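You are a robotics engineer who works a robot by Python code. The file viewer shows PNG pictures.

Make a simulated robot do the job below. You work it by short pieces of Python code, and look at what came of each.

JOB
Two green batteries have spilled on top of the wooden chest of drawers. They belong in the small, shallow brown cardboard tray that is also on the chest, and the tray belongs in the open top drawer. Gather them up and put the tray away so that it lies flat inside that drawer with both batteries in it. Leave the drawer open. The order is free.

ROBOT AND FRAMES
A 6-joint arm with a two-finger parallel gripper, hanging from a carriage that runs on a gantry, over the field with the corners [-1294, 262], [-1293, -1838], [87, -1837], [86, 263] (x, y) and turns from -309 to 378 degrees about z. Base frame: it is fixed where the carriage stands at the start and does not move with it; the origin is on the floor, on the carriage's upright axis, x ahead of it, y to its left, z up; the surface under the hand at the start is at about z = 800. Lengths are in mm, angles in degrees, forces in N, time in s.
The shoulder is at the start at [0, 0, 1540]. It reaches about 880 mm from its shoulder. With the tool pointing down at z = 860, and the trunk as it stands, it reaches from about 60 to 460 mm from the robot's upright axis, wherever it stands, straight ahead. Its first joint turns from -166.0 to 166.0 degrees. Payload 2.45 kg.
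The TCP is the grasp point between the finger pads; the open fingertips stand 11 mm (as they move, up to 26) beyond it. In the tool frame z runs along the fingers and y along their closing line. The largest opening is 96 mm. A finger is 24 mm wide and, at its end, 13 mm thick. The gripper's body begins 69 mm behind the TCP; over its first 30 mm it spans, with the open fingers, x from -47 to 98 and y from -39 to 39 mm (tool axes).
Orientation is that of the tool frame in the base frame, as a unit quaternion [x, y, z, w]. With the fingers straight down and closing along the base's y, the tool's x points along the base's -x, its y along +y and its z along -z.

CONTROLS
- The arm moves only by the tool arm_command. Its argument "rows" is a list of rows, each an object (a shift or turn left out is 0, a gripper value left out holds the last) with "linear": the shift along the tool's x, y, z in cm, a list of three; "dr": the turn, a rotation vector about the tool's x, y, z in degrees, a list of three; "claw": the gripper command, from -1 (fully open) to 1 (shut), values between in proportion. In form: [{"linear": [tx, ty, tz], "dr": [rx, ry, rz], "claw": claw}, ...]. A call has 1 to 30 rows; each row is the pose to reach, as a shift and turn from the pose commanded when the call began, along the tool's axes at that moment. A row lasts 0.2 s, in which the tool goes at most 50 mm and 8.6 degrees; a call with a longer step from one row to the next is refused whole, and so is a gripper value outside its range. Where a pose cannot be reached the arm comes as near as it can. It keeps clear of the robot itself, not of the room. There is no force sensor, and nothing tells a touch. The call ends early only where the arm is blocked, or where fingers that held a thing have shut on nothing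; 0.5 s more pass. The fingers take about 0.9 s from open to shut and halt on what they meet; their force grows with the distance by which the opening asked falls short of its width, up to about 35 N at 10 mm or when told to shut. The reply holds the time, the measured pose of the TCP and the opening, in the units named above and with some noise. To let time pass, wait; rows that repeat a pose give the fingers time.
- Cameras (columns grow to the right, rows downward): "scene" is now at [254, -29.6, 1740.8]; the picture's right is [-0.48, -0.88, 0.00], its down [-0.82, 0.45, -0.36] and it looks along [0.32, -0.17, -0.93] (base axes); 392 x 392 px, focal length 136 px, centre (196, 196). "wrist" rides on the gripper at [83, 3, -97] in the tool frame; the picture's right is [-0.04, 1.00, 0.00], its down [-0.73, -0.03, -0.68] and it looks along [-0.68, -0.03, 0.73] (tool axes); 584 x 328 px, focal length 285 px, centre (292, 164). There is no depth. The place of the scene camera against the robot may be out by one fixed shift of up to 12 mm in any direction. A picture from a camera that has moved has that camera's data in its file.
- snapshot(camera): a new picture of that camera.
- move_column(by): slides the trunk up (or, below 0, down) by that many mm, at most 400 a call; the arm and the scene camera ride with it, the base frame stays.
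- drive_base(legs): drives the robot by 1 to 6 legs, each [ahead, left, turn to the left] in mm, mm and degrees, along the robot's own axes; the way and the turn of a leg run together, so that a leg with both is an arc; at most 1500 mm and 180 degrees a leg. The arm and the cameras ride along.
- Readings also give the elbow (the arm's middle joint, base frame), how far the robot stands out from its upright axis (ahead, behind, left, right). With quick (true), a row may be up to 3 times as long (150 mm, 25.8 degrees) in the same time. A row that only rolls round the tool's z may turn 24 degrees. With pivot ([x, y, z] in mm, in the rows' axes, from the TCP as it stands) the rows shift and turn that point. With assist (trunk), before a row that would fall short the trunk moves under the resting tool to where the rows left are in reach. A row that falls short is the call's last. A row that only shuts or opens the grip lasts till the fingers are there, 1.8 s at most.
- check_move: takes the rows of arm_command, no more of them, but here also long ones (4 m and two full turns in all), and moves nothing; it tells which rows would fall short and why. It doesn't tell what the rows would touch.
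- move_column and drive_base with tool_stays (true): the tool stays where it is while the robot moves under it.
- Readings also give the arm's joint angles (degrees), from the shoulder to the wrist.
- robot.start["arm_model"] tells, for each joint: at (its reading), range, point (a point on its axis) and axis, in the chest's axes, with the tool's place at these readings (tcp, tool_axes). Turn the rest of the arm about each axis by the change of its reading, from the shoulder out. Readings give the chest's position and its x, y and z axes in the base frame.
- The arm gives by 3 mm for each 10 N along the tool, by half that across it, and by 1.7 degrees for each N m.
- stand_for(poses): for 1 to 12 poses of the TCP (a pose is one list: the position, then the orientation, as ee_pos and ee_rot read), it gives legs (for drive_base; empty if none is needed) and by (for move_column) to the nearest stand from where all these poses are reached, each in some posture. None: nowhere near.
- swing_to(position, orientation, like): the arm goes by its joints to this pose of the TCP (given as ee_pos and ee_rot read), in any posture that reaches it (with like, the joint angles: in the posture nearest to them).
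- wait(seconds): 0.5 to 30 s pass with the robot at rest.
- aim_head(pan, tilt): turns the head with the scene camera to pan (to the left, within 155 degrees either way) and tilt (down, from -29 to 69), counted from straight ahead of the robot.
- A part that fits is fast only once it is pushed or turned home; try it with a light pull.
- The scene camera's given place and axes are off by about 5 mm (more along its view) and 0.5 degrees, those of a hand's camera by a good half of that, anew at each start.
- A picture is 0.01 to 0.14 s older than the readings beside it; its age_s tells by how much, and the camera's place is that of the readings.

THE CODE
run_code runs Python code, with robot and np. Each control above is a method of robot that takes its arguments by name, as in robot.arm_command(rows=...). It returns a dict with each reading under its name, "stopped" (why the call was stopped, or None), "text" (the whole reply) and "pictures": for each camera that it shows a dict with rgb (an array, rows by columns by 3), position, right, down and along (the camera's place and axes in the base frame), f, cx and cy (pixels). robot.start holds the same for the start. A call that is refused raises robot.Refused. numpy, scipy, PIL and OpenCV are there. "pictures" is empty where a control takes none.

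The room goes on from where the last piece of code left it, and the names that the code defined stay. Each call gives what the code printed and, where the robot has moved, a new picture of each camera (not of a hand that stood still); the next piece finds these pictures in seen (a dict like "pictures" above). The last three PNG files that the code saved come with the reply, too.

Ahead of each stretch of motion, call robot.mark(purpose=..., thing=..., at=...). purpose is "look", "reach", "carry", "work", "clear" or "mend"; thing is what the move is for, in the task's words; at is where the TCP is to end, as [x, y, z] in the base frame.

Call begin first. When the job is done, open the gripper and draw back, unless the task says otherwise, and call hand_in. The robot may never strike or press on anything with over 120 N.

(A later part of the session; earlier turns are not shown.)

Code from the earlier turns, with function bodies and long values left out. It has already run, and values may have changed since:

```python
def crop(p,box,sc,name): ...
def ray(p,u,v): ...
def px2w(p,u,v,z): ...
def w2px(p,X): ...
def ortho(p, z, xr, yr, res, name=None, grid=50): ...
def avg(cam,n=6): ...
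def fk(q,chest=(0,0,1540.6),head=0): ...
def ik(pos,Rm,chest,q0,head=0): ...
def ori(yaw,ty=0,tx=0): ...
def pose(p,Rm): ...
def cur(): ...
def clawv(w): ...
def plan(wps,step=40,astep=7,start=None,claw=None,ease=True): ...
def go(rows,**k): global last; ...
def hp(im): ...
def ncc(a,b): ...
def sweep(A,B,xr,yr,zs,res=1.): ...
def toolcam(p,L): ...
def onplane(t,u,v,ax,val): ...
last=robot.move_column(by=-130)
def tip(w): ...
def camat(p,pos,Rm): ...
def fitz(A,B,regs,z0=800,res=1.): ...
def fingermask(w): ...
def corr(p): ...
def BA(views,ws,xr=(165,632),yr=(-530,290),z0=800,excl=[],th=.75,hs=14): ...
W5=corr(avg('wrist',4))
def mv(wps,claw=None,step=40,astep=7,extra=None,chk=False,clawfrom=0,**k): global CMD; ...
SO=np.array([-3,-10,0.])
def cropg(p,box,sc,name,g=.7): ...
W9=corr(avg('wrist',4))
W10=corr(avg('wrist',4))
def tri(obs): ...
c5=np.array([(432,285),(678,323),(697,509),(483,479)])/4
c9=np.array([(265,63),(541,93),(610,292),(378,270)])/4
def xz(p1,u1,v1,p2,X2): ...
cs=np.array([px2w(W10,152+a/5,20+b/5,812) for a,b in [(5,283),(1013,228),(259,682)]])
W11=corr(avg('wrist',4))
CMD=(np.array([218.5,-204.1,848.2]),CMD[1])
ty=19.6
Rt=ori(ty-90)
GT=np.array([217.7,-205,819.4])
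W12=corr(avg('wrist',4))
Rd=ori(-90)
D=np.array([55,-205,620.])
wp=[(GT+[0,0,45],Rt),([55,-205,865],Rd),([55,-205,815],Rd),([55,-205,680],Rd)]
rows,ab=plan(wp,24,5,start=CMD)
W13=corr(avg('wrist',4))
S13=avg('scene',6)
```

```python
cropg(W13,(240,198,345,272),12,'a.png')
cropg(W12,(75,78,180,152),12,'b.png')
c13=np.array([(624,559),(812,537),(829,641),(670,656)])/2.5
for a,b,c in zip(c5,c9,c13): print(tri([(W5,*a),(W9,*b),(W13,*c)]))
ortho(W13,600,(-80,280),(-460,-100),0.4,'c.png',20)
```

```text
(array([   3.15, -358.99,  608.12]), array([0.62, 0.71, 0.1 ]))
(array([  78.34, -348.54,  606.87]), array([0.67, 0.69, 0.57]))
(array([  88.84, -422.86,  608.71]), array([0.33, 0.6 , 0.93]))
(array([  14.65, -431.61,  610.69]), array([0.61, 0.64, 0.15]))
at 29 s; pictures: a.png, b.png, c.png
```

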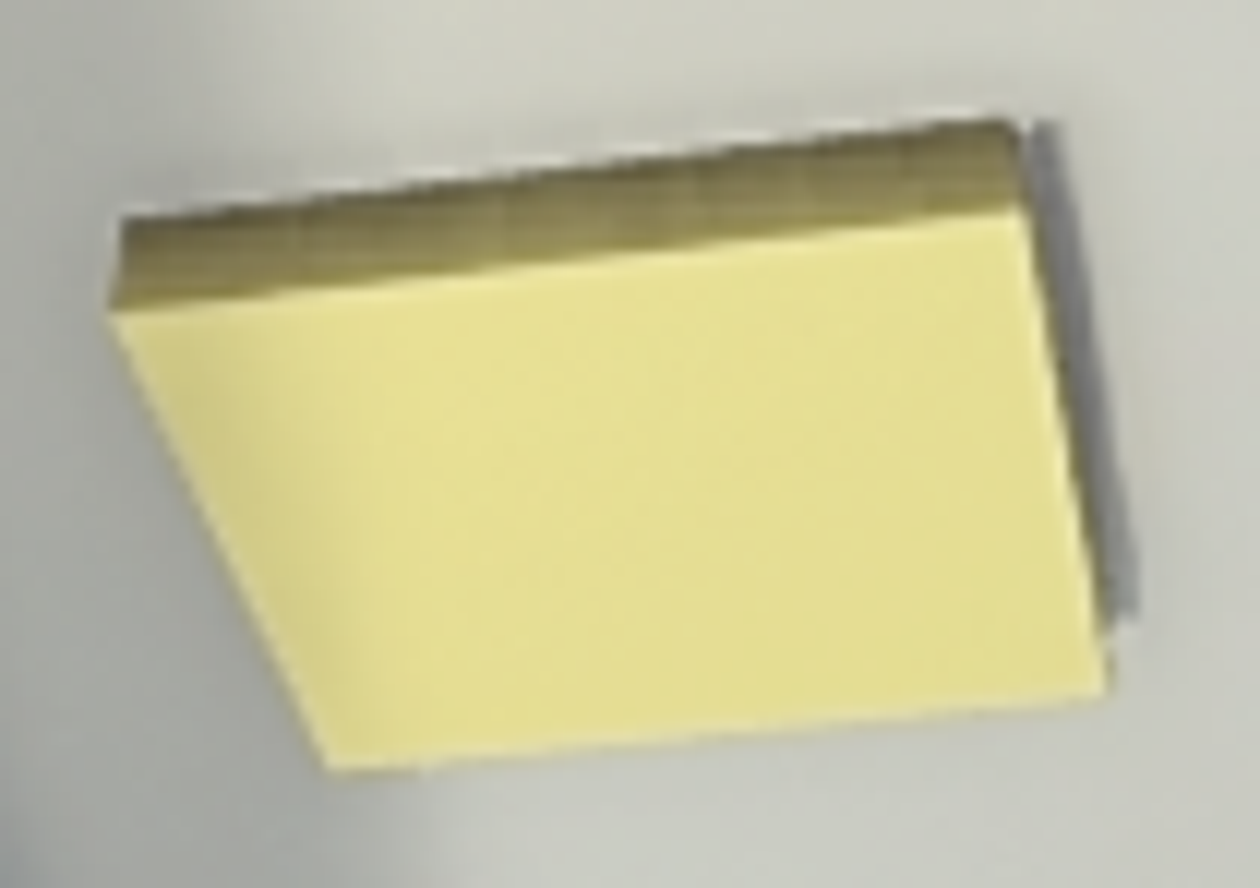

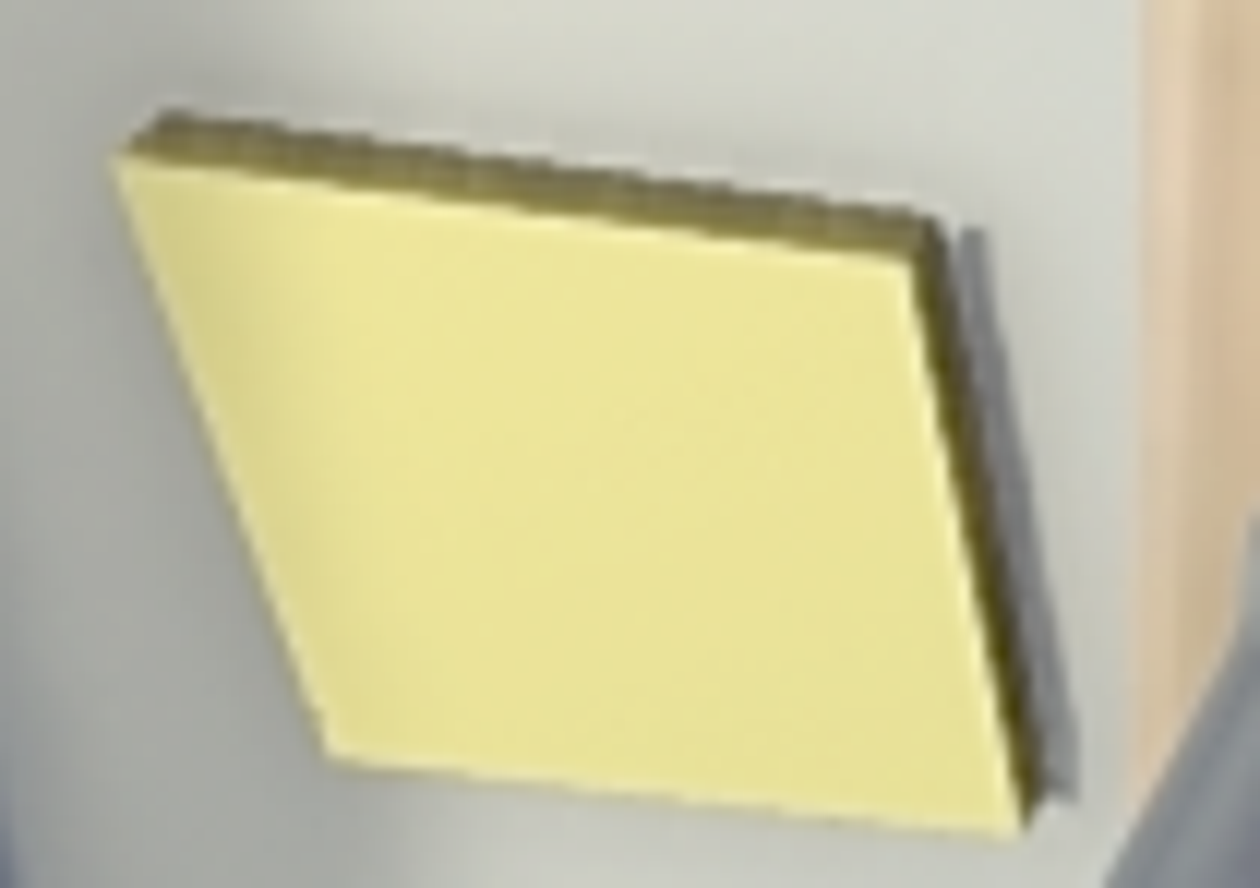

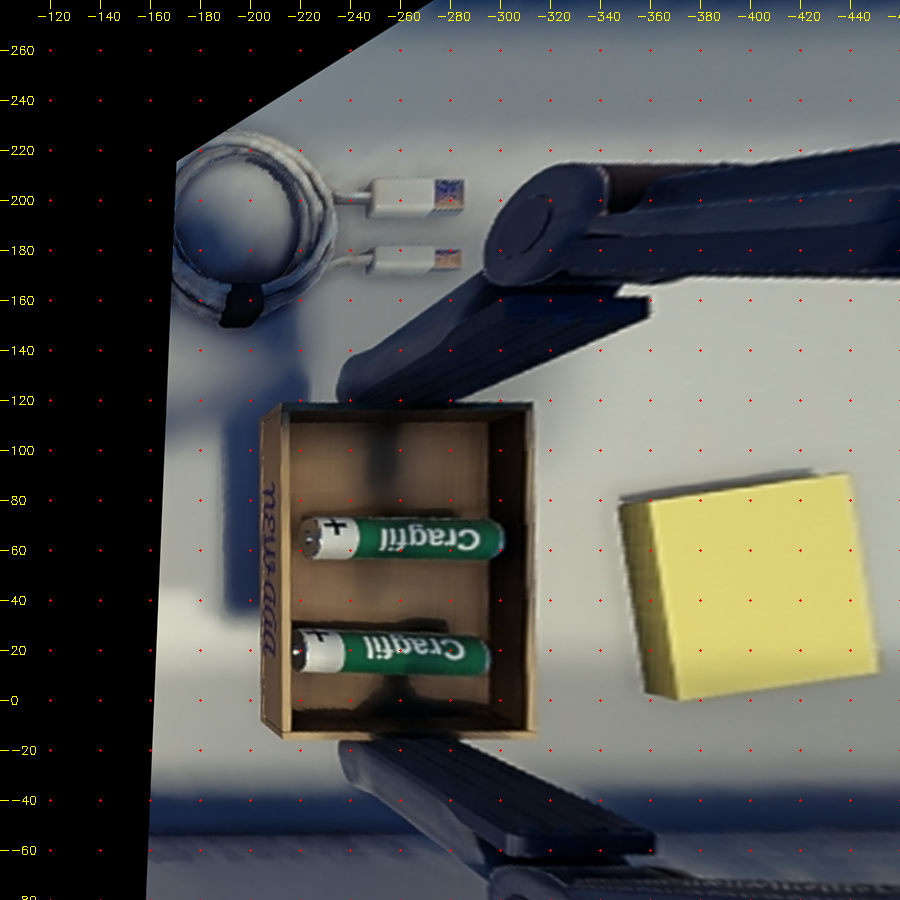

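```python
t13=np.array([(108,316),(1022,209),(1106,697),(328,772),(124,219),(1012,118)])/12+[240,198]
t12=np.array([(112,155),(908,263),(1022,836),(330,757),(165,110),(940,217)])/12+[75,78]
X=[]
for a,b in zip(t13,t12):
    x,e=tri([(W13,*a),(W12,*b)]);X.append(x);print(x,e)
X=np.array(X[:4]);print(np.linalg.norm(X-np.roll(X,1,0),axis=1))
for z in (606,608,610):
    X=np.array([px2w(W13,*a,z) for a in t13[:4]]);print(z,np.linalg.norm(X-np.roll(X,1,0),axis=1))
mv([([55,-205,615],Rd)],step=15,chk=True)
```

```text
[   3.1  -358.    609.39] [0.48 0.43]
[  78.33 -347.89  608.42] [0.23 0.18]
[  89.09 -422.99  608.8 ] [0.37 0.31]
[  13.74 -433.63  609.32] [0.34 0.31]
[   3.18 -358.24  599.39] [0.33 0.3 ]
[  78.25 -347.82  599.17] [0.23 0.17]
[76.37 75.91 75.87 76.1 ]
606 [77.8  77.82 77.97 77.73]
608 [76.9  76.92 77.07 76.83]
610 [76.   76.02 76.16 75.93]
NOT MOVED 6 every row is in reach
[[  55.   -205.    674.09]
 [  55.   -205.    662.27]
 [  55.   -205.    647.5 ]
 [  55.   -205.    632.73]
 [  55.   -205.    620.91]
 [  55.   -205.    615.  ]]
at 29 s; pictures: scene, wrist
```

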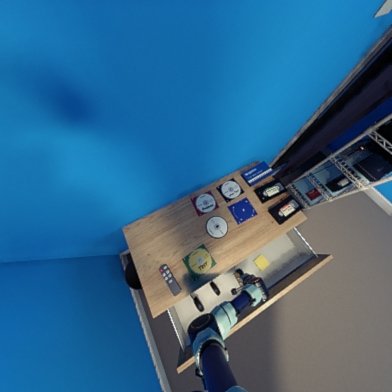

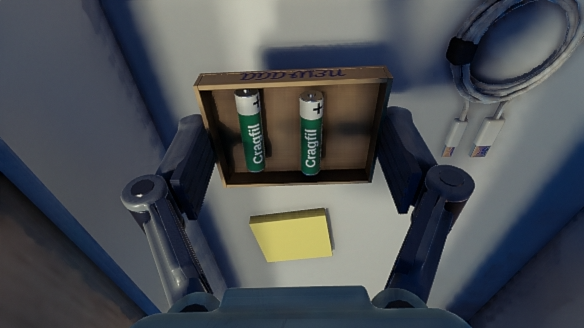

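```python
D=np.array([55,-205,619.2])
robot.mark(purpose="carry",thing="cardboard tray",at=D.tolist())
mv([(D,Rd)],step=15)
W14=corr(avg('wrist',4));print(W14['tcp'])
cropg(W14,(0,0,584,328),2.5,'a.png')
```

```text
None t: 30.8
ee_pos: [56.0, -204.9, 620.6]
ee_rot: [0.707, 0.707, 0.001, -0.004]
gripper_width: 80.0
joint angles: [96.8, -7.9, 0.0, 60.9, -0.2, -53.2, -6.5]
elbow: [83.2, 16.6, 1051.7]
joints allow a turn about the tool's z of: [180.0, -160.0]
trunk travel left (down, up): [-444.0, 158.0]
robot x, y, heading: [79.9, -1.3, 0.2]
stand
err [1.  0.1 1.4] [ 0.41  0.24 -0.  ]
[  55.54 -203.99  619.77]
at 31 s; pictures: scene, wrist, a.png
```

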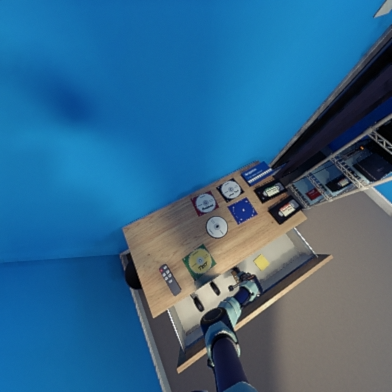

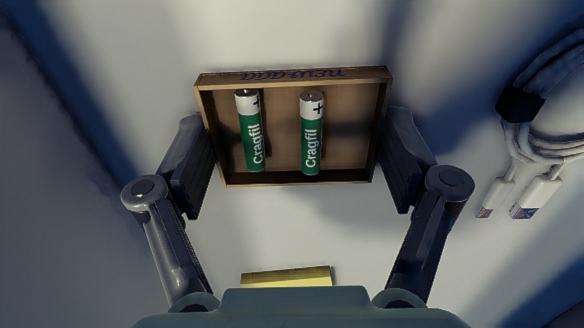

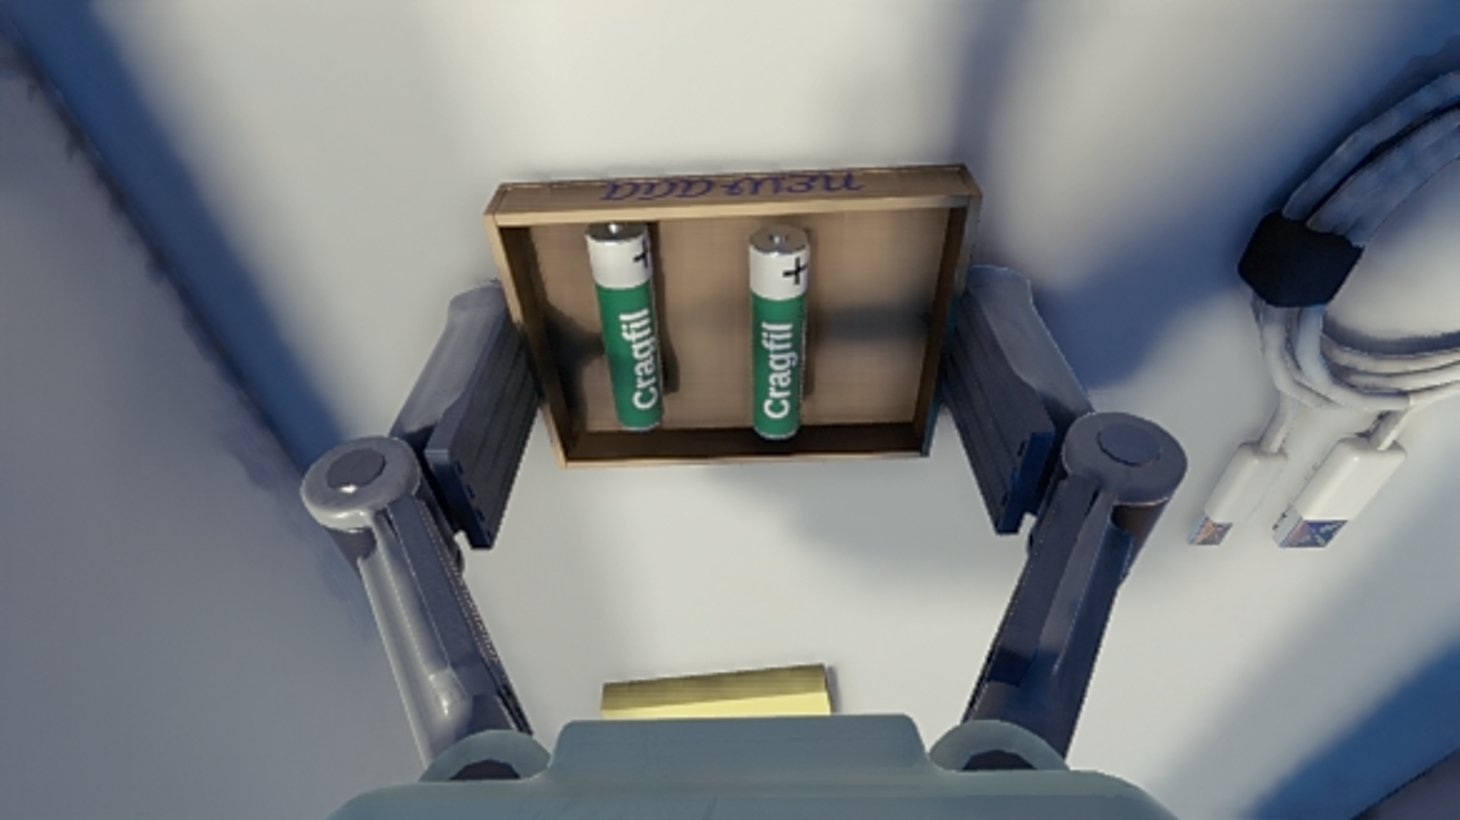

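```python
E=np.array([55,-205,890.])
robot.mark(purpose="clear",thing="cardboard tray",at=E.tolist())
rows,ab=plan([(E,Rd)],40,7,start=CMD)
rows=[{'claw':-1}]+rows
tx=robot.check_move(rows=rows)['text'];print(tx)
assert 'every row is in reach' in tx
go(rows);CMD=(E,Rd)
W15=corr(avg('wrist',4));S15=avg('scene',6);print(W15['tcp'])
cropg(W15,(142,0,442,160),4,'a.png',.9)
Sx=dict(S15);Sx['position']=S15['position']+SO
ortho(Sx,800,(-100,700),(-750,450),1.0,'b.png',100)
```

```text
every row is in reach
None t: 33.4
ee_pos: [56.1, -205.1, 892.7]
ee_rot: [0.707, 0.707, 0.0, -0.002]
gripper_width: 96.1
joint angles: [96.7, -21.4, 0.0, 127.1, -0.2, -105.7, -6.7]
elbow: [90.0, 96.1, 1066.2]
joints allow a turn about the tool's z of: [180.0, -160.0]
trunk travel left (down, up): [-444.0, 158.0]
robot x, y, heading: [79.9, -1.3, 0.2]
stan
[  57.28 -204.55  892.66]
at 33 s; pictures: scene, wrist, a.png, b.png
```

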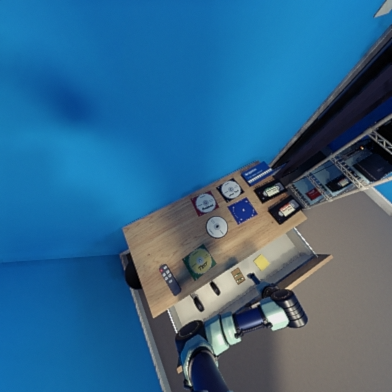

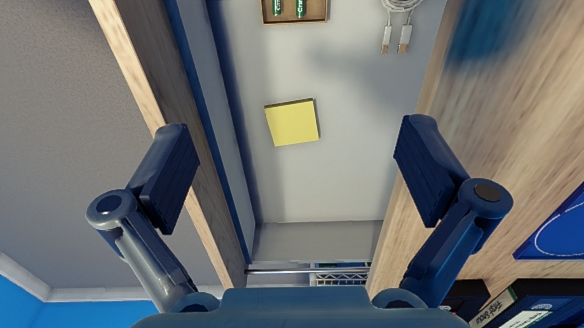

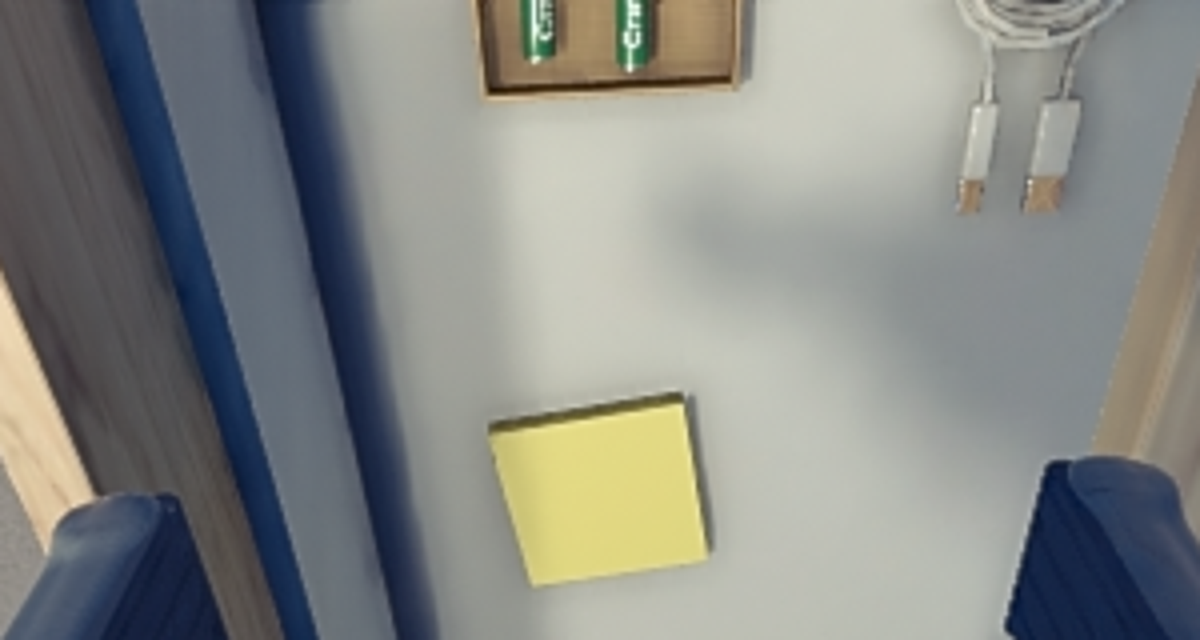

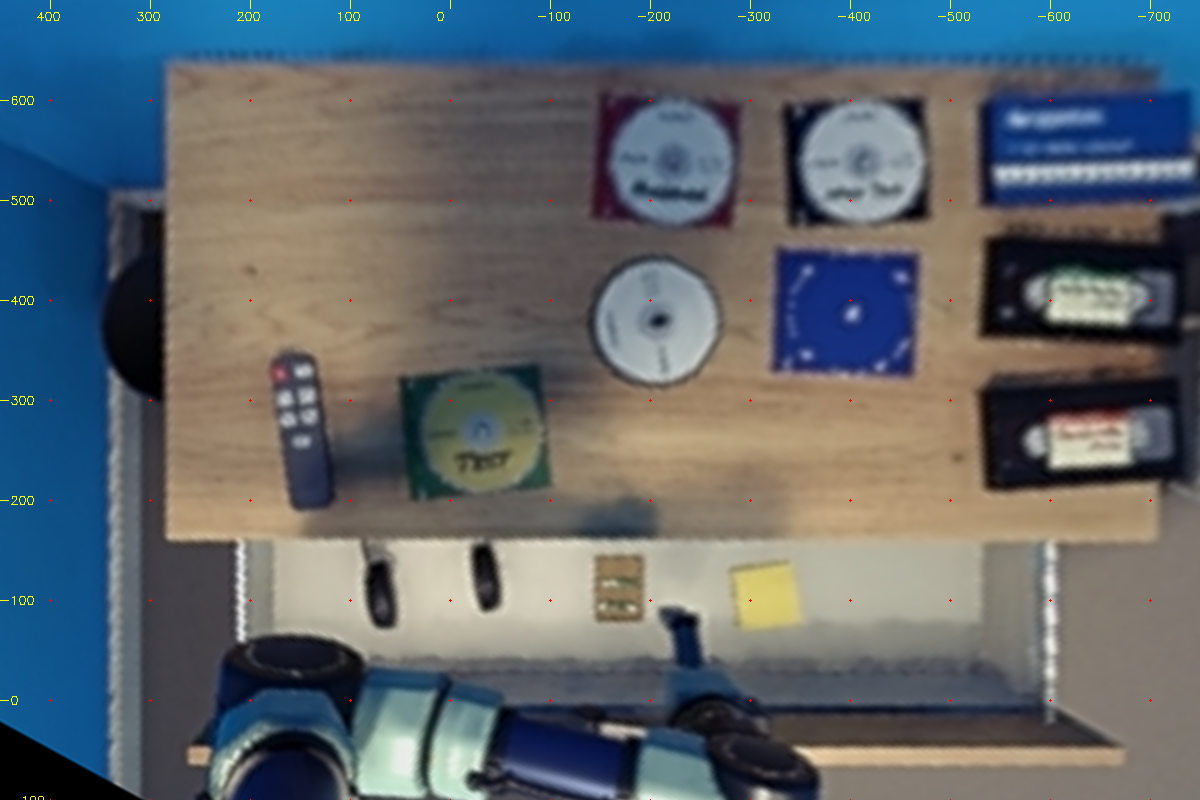

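Request:
hand_in()

```text
Handed in.
```

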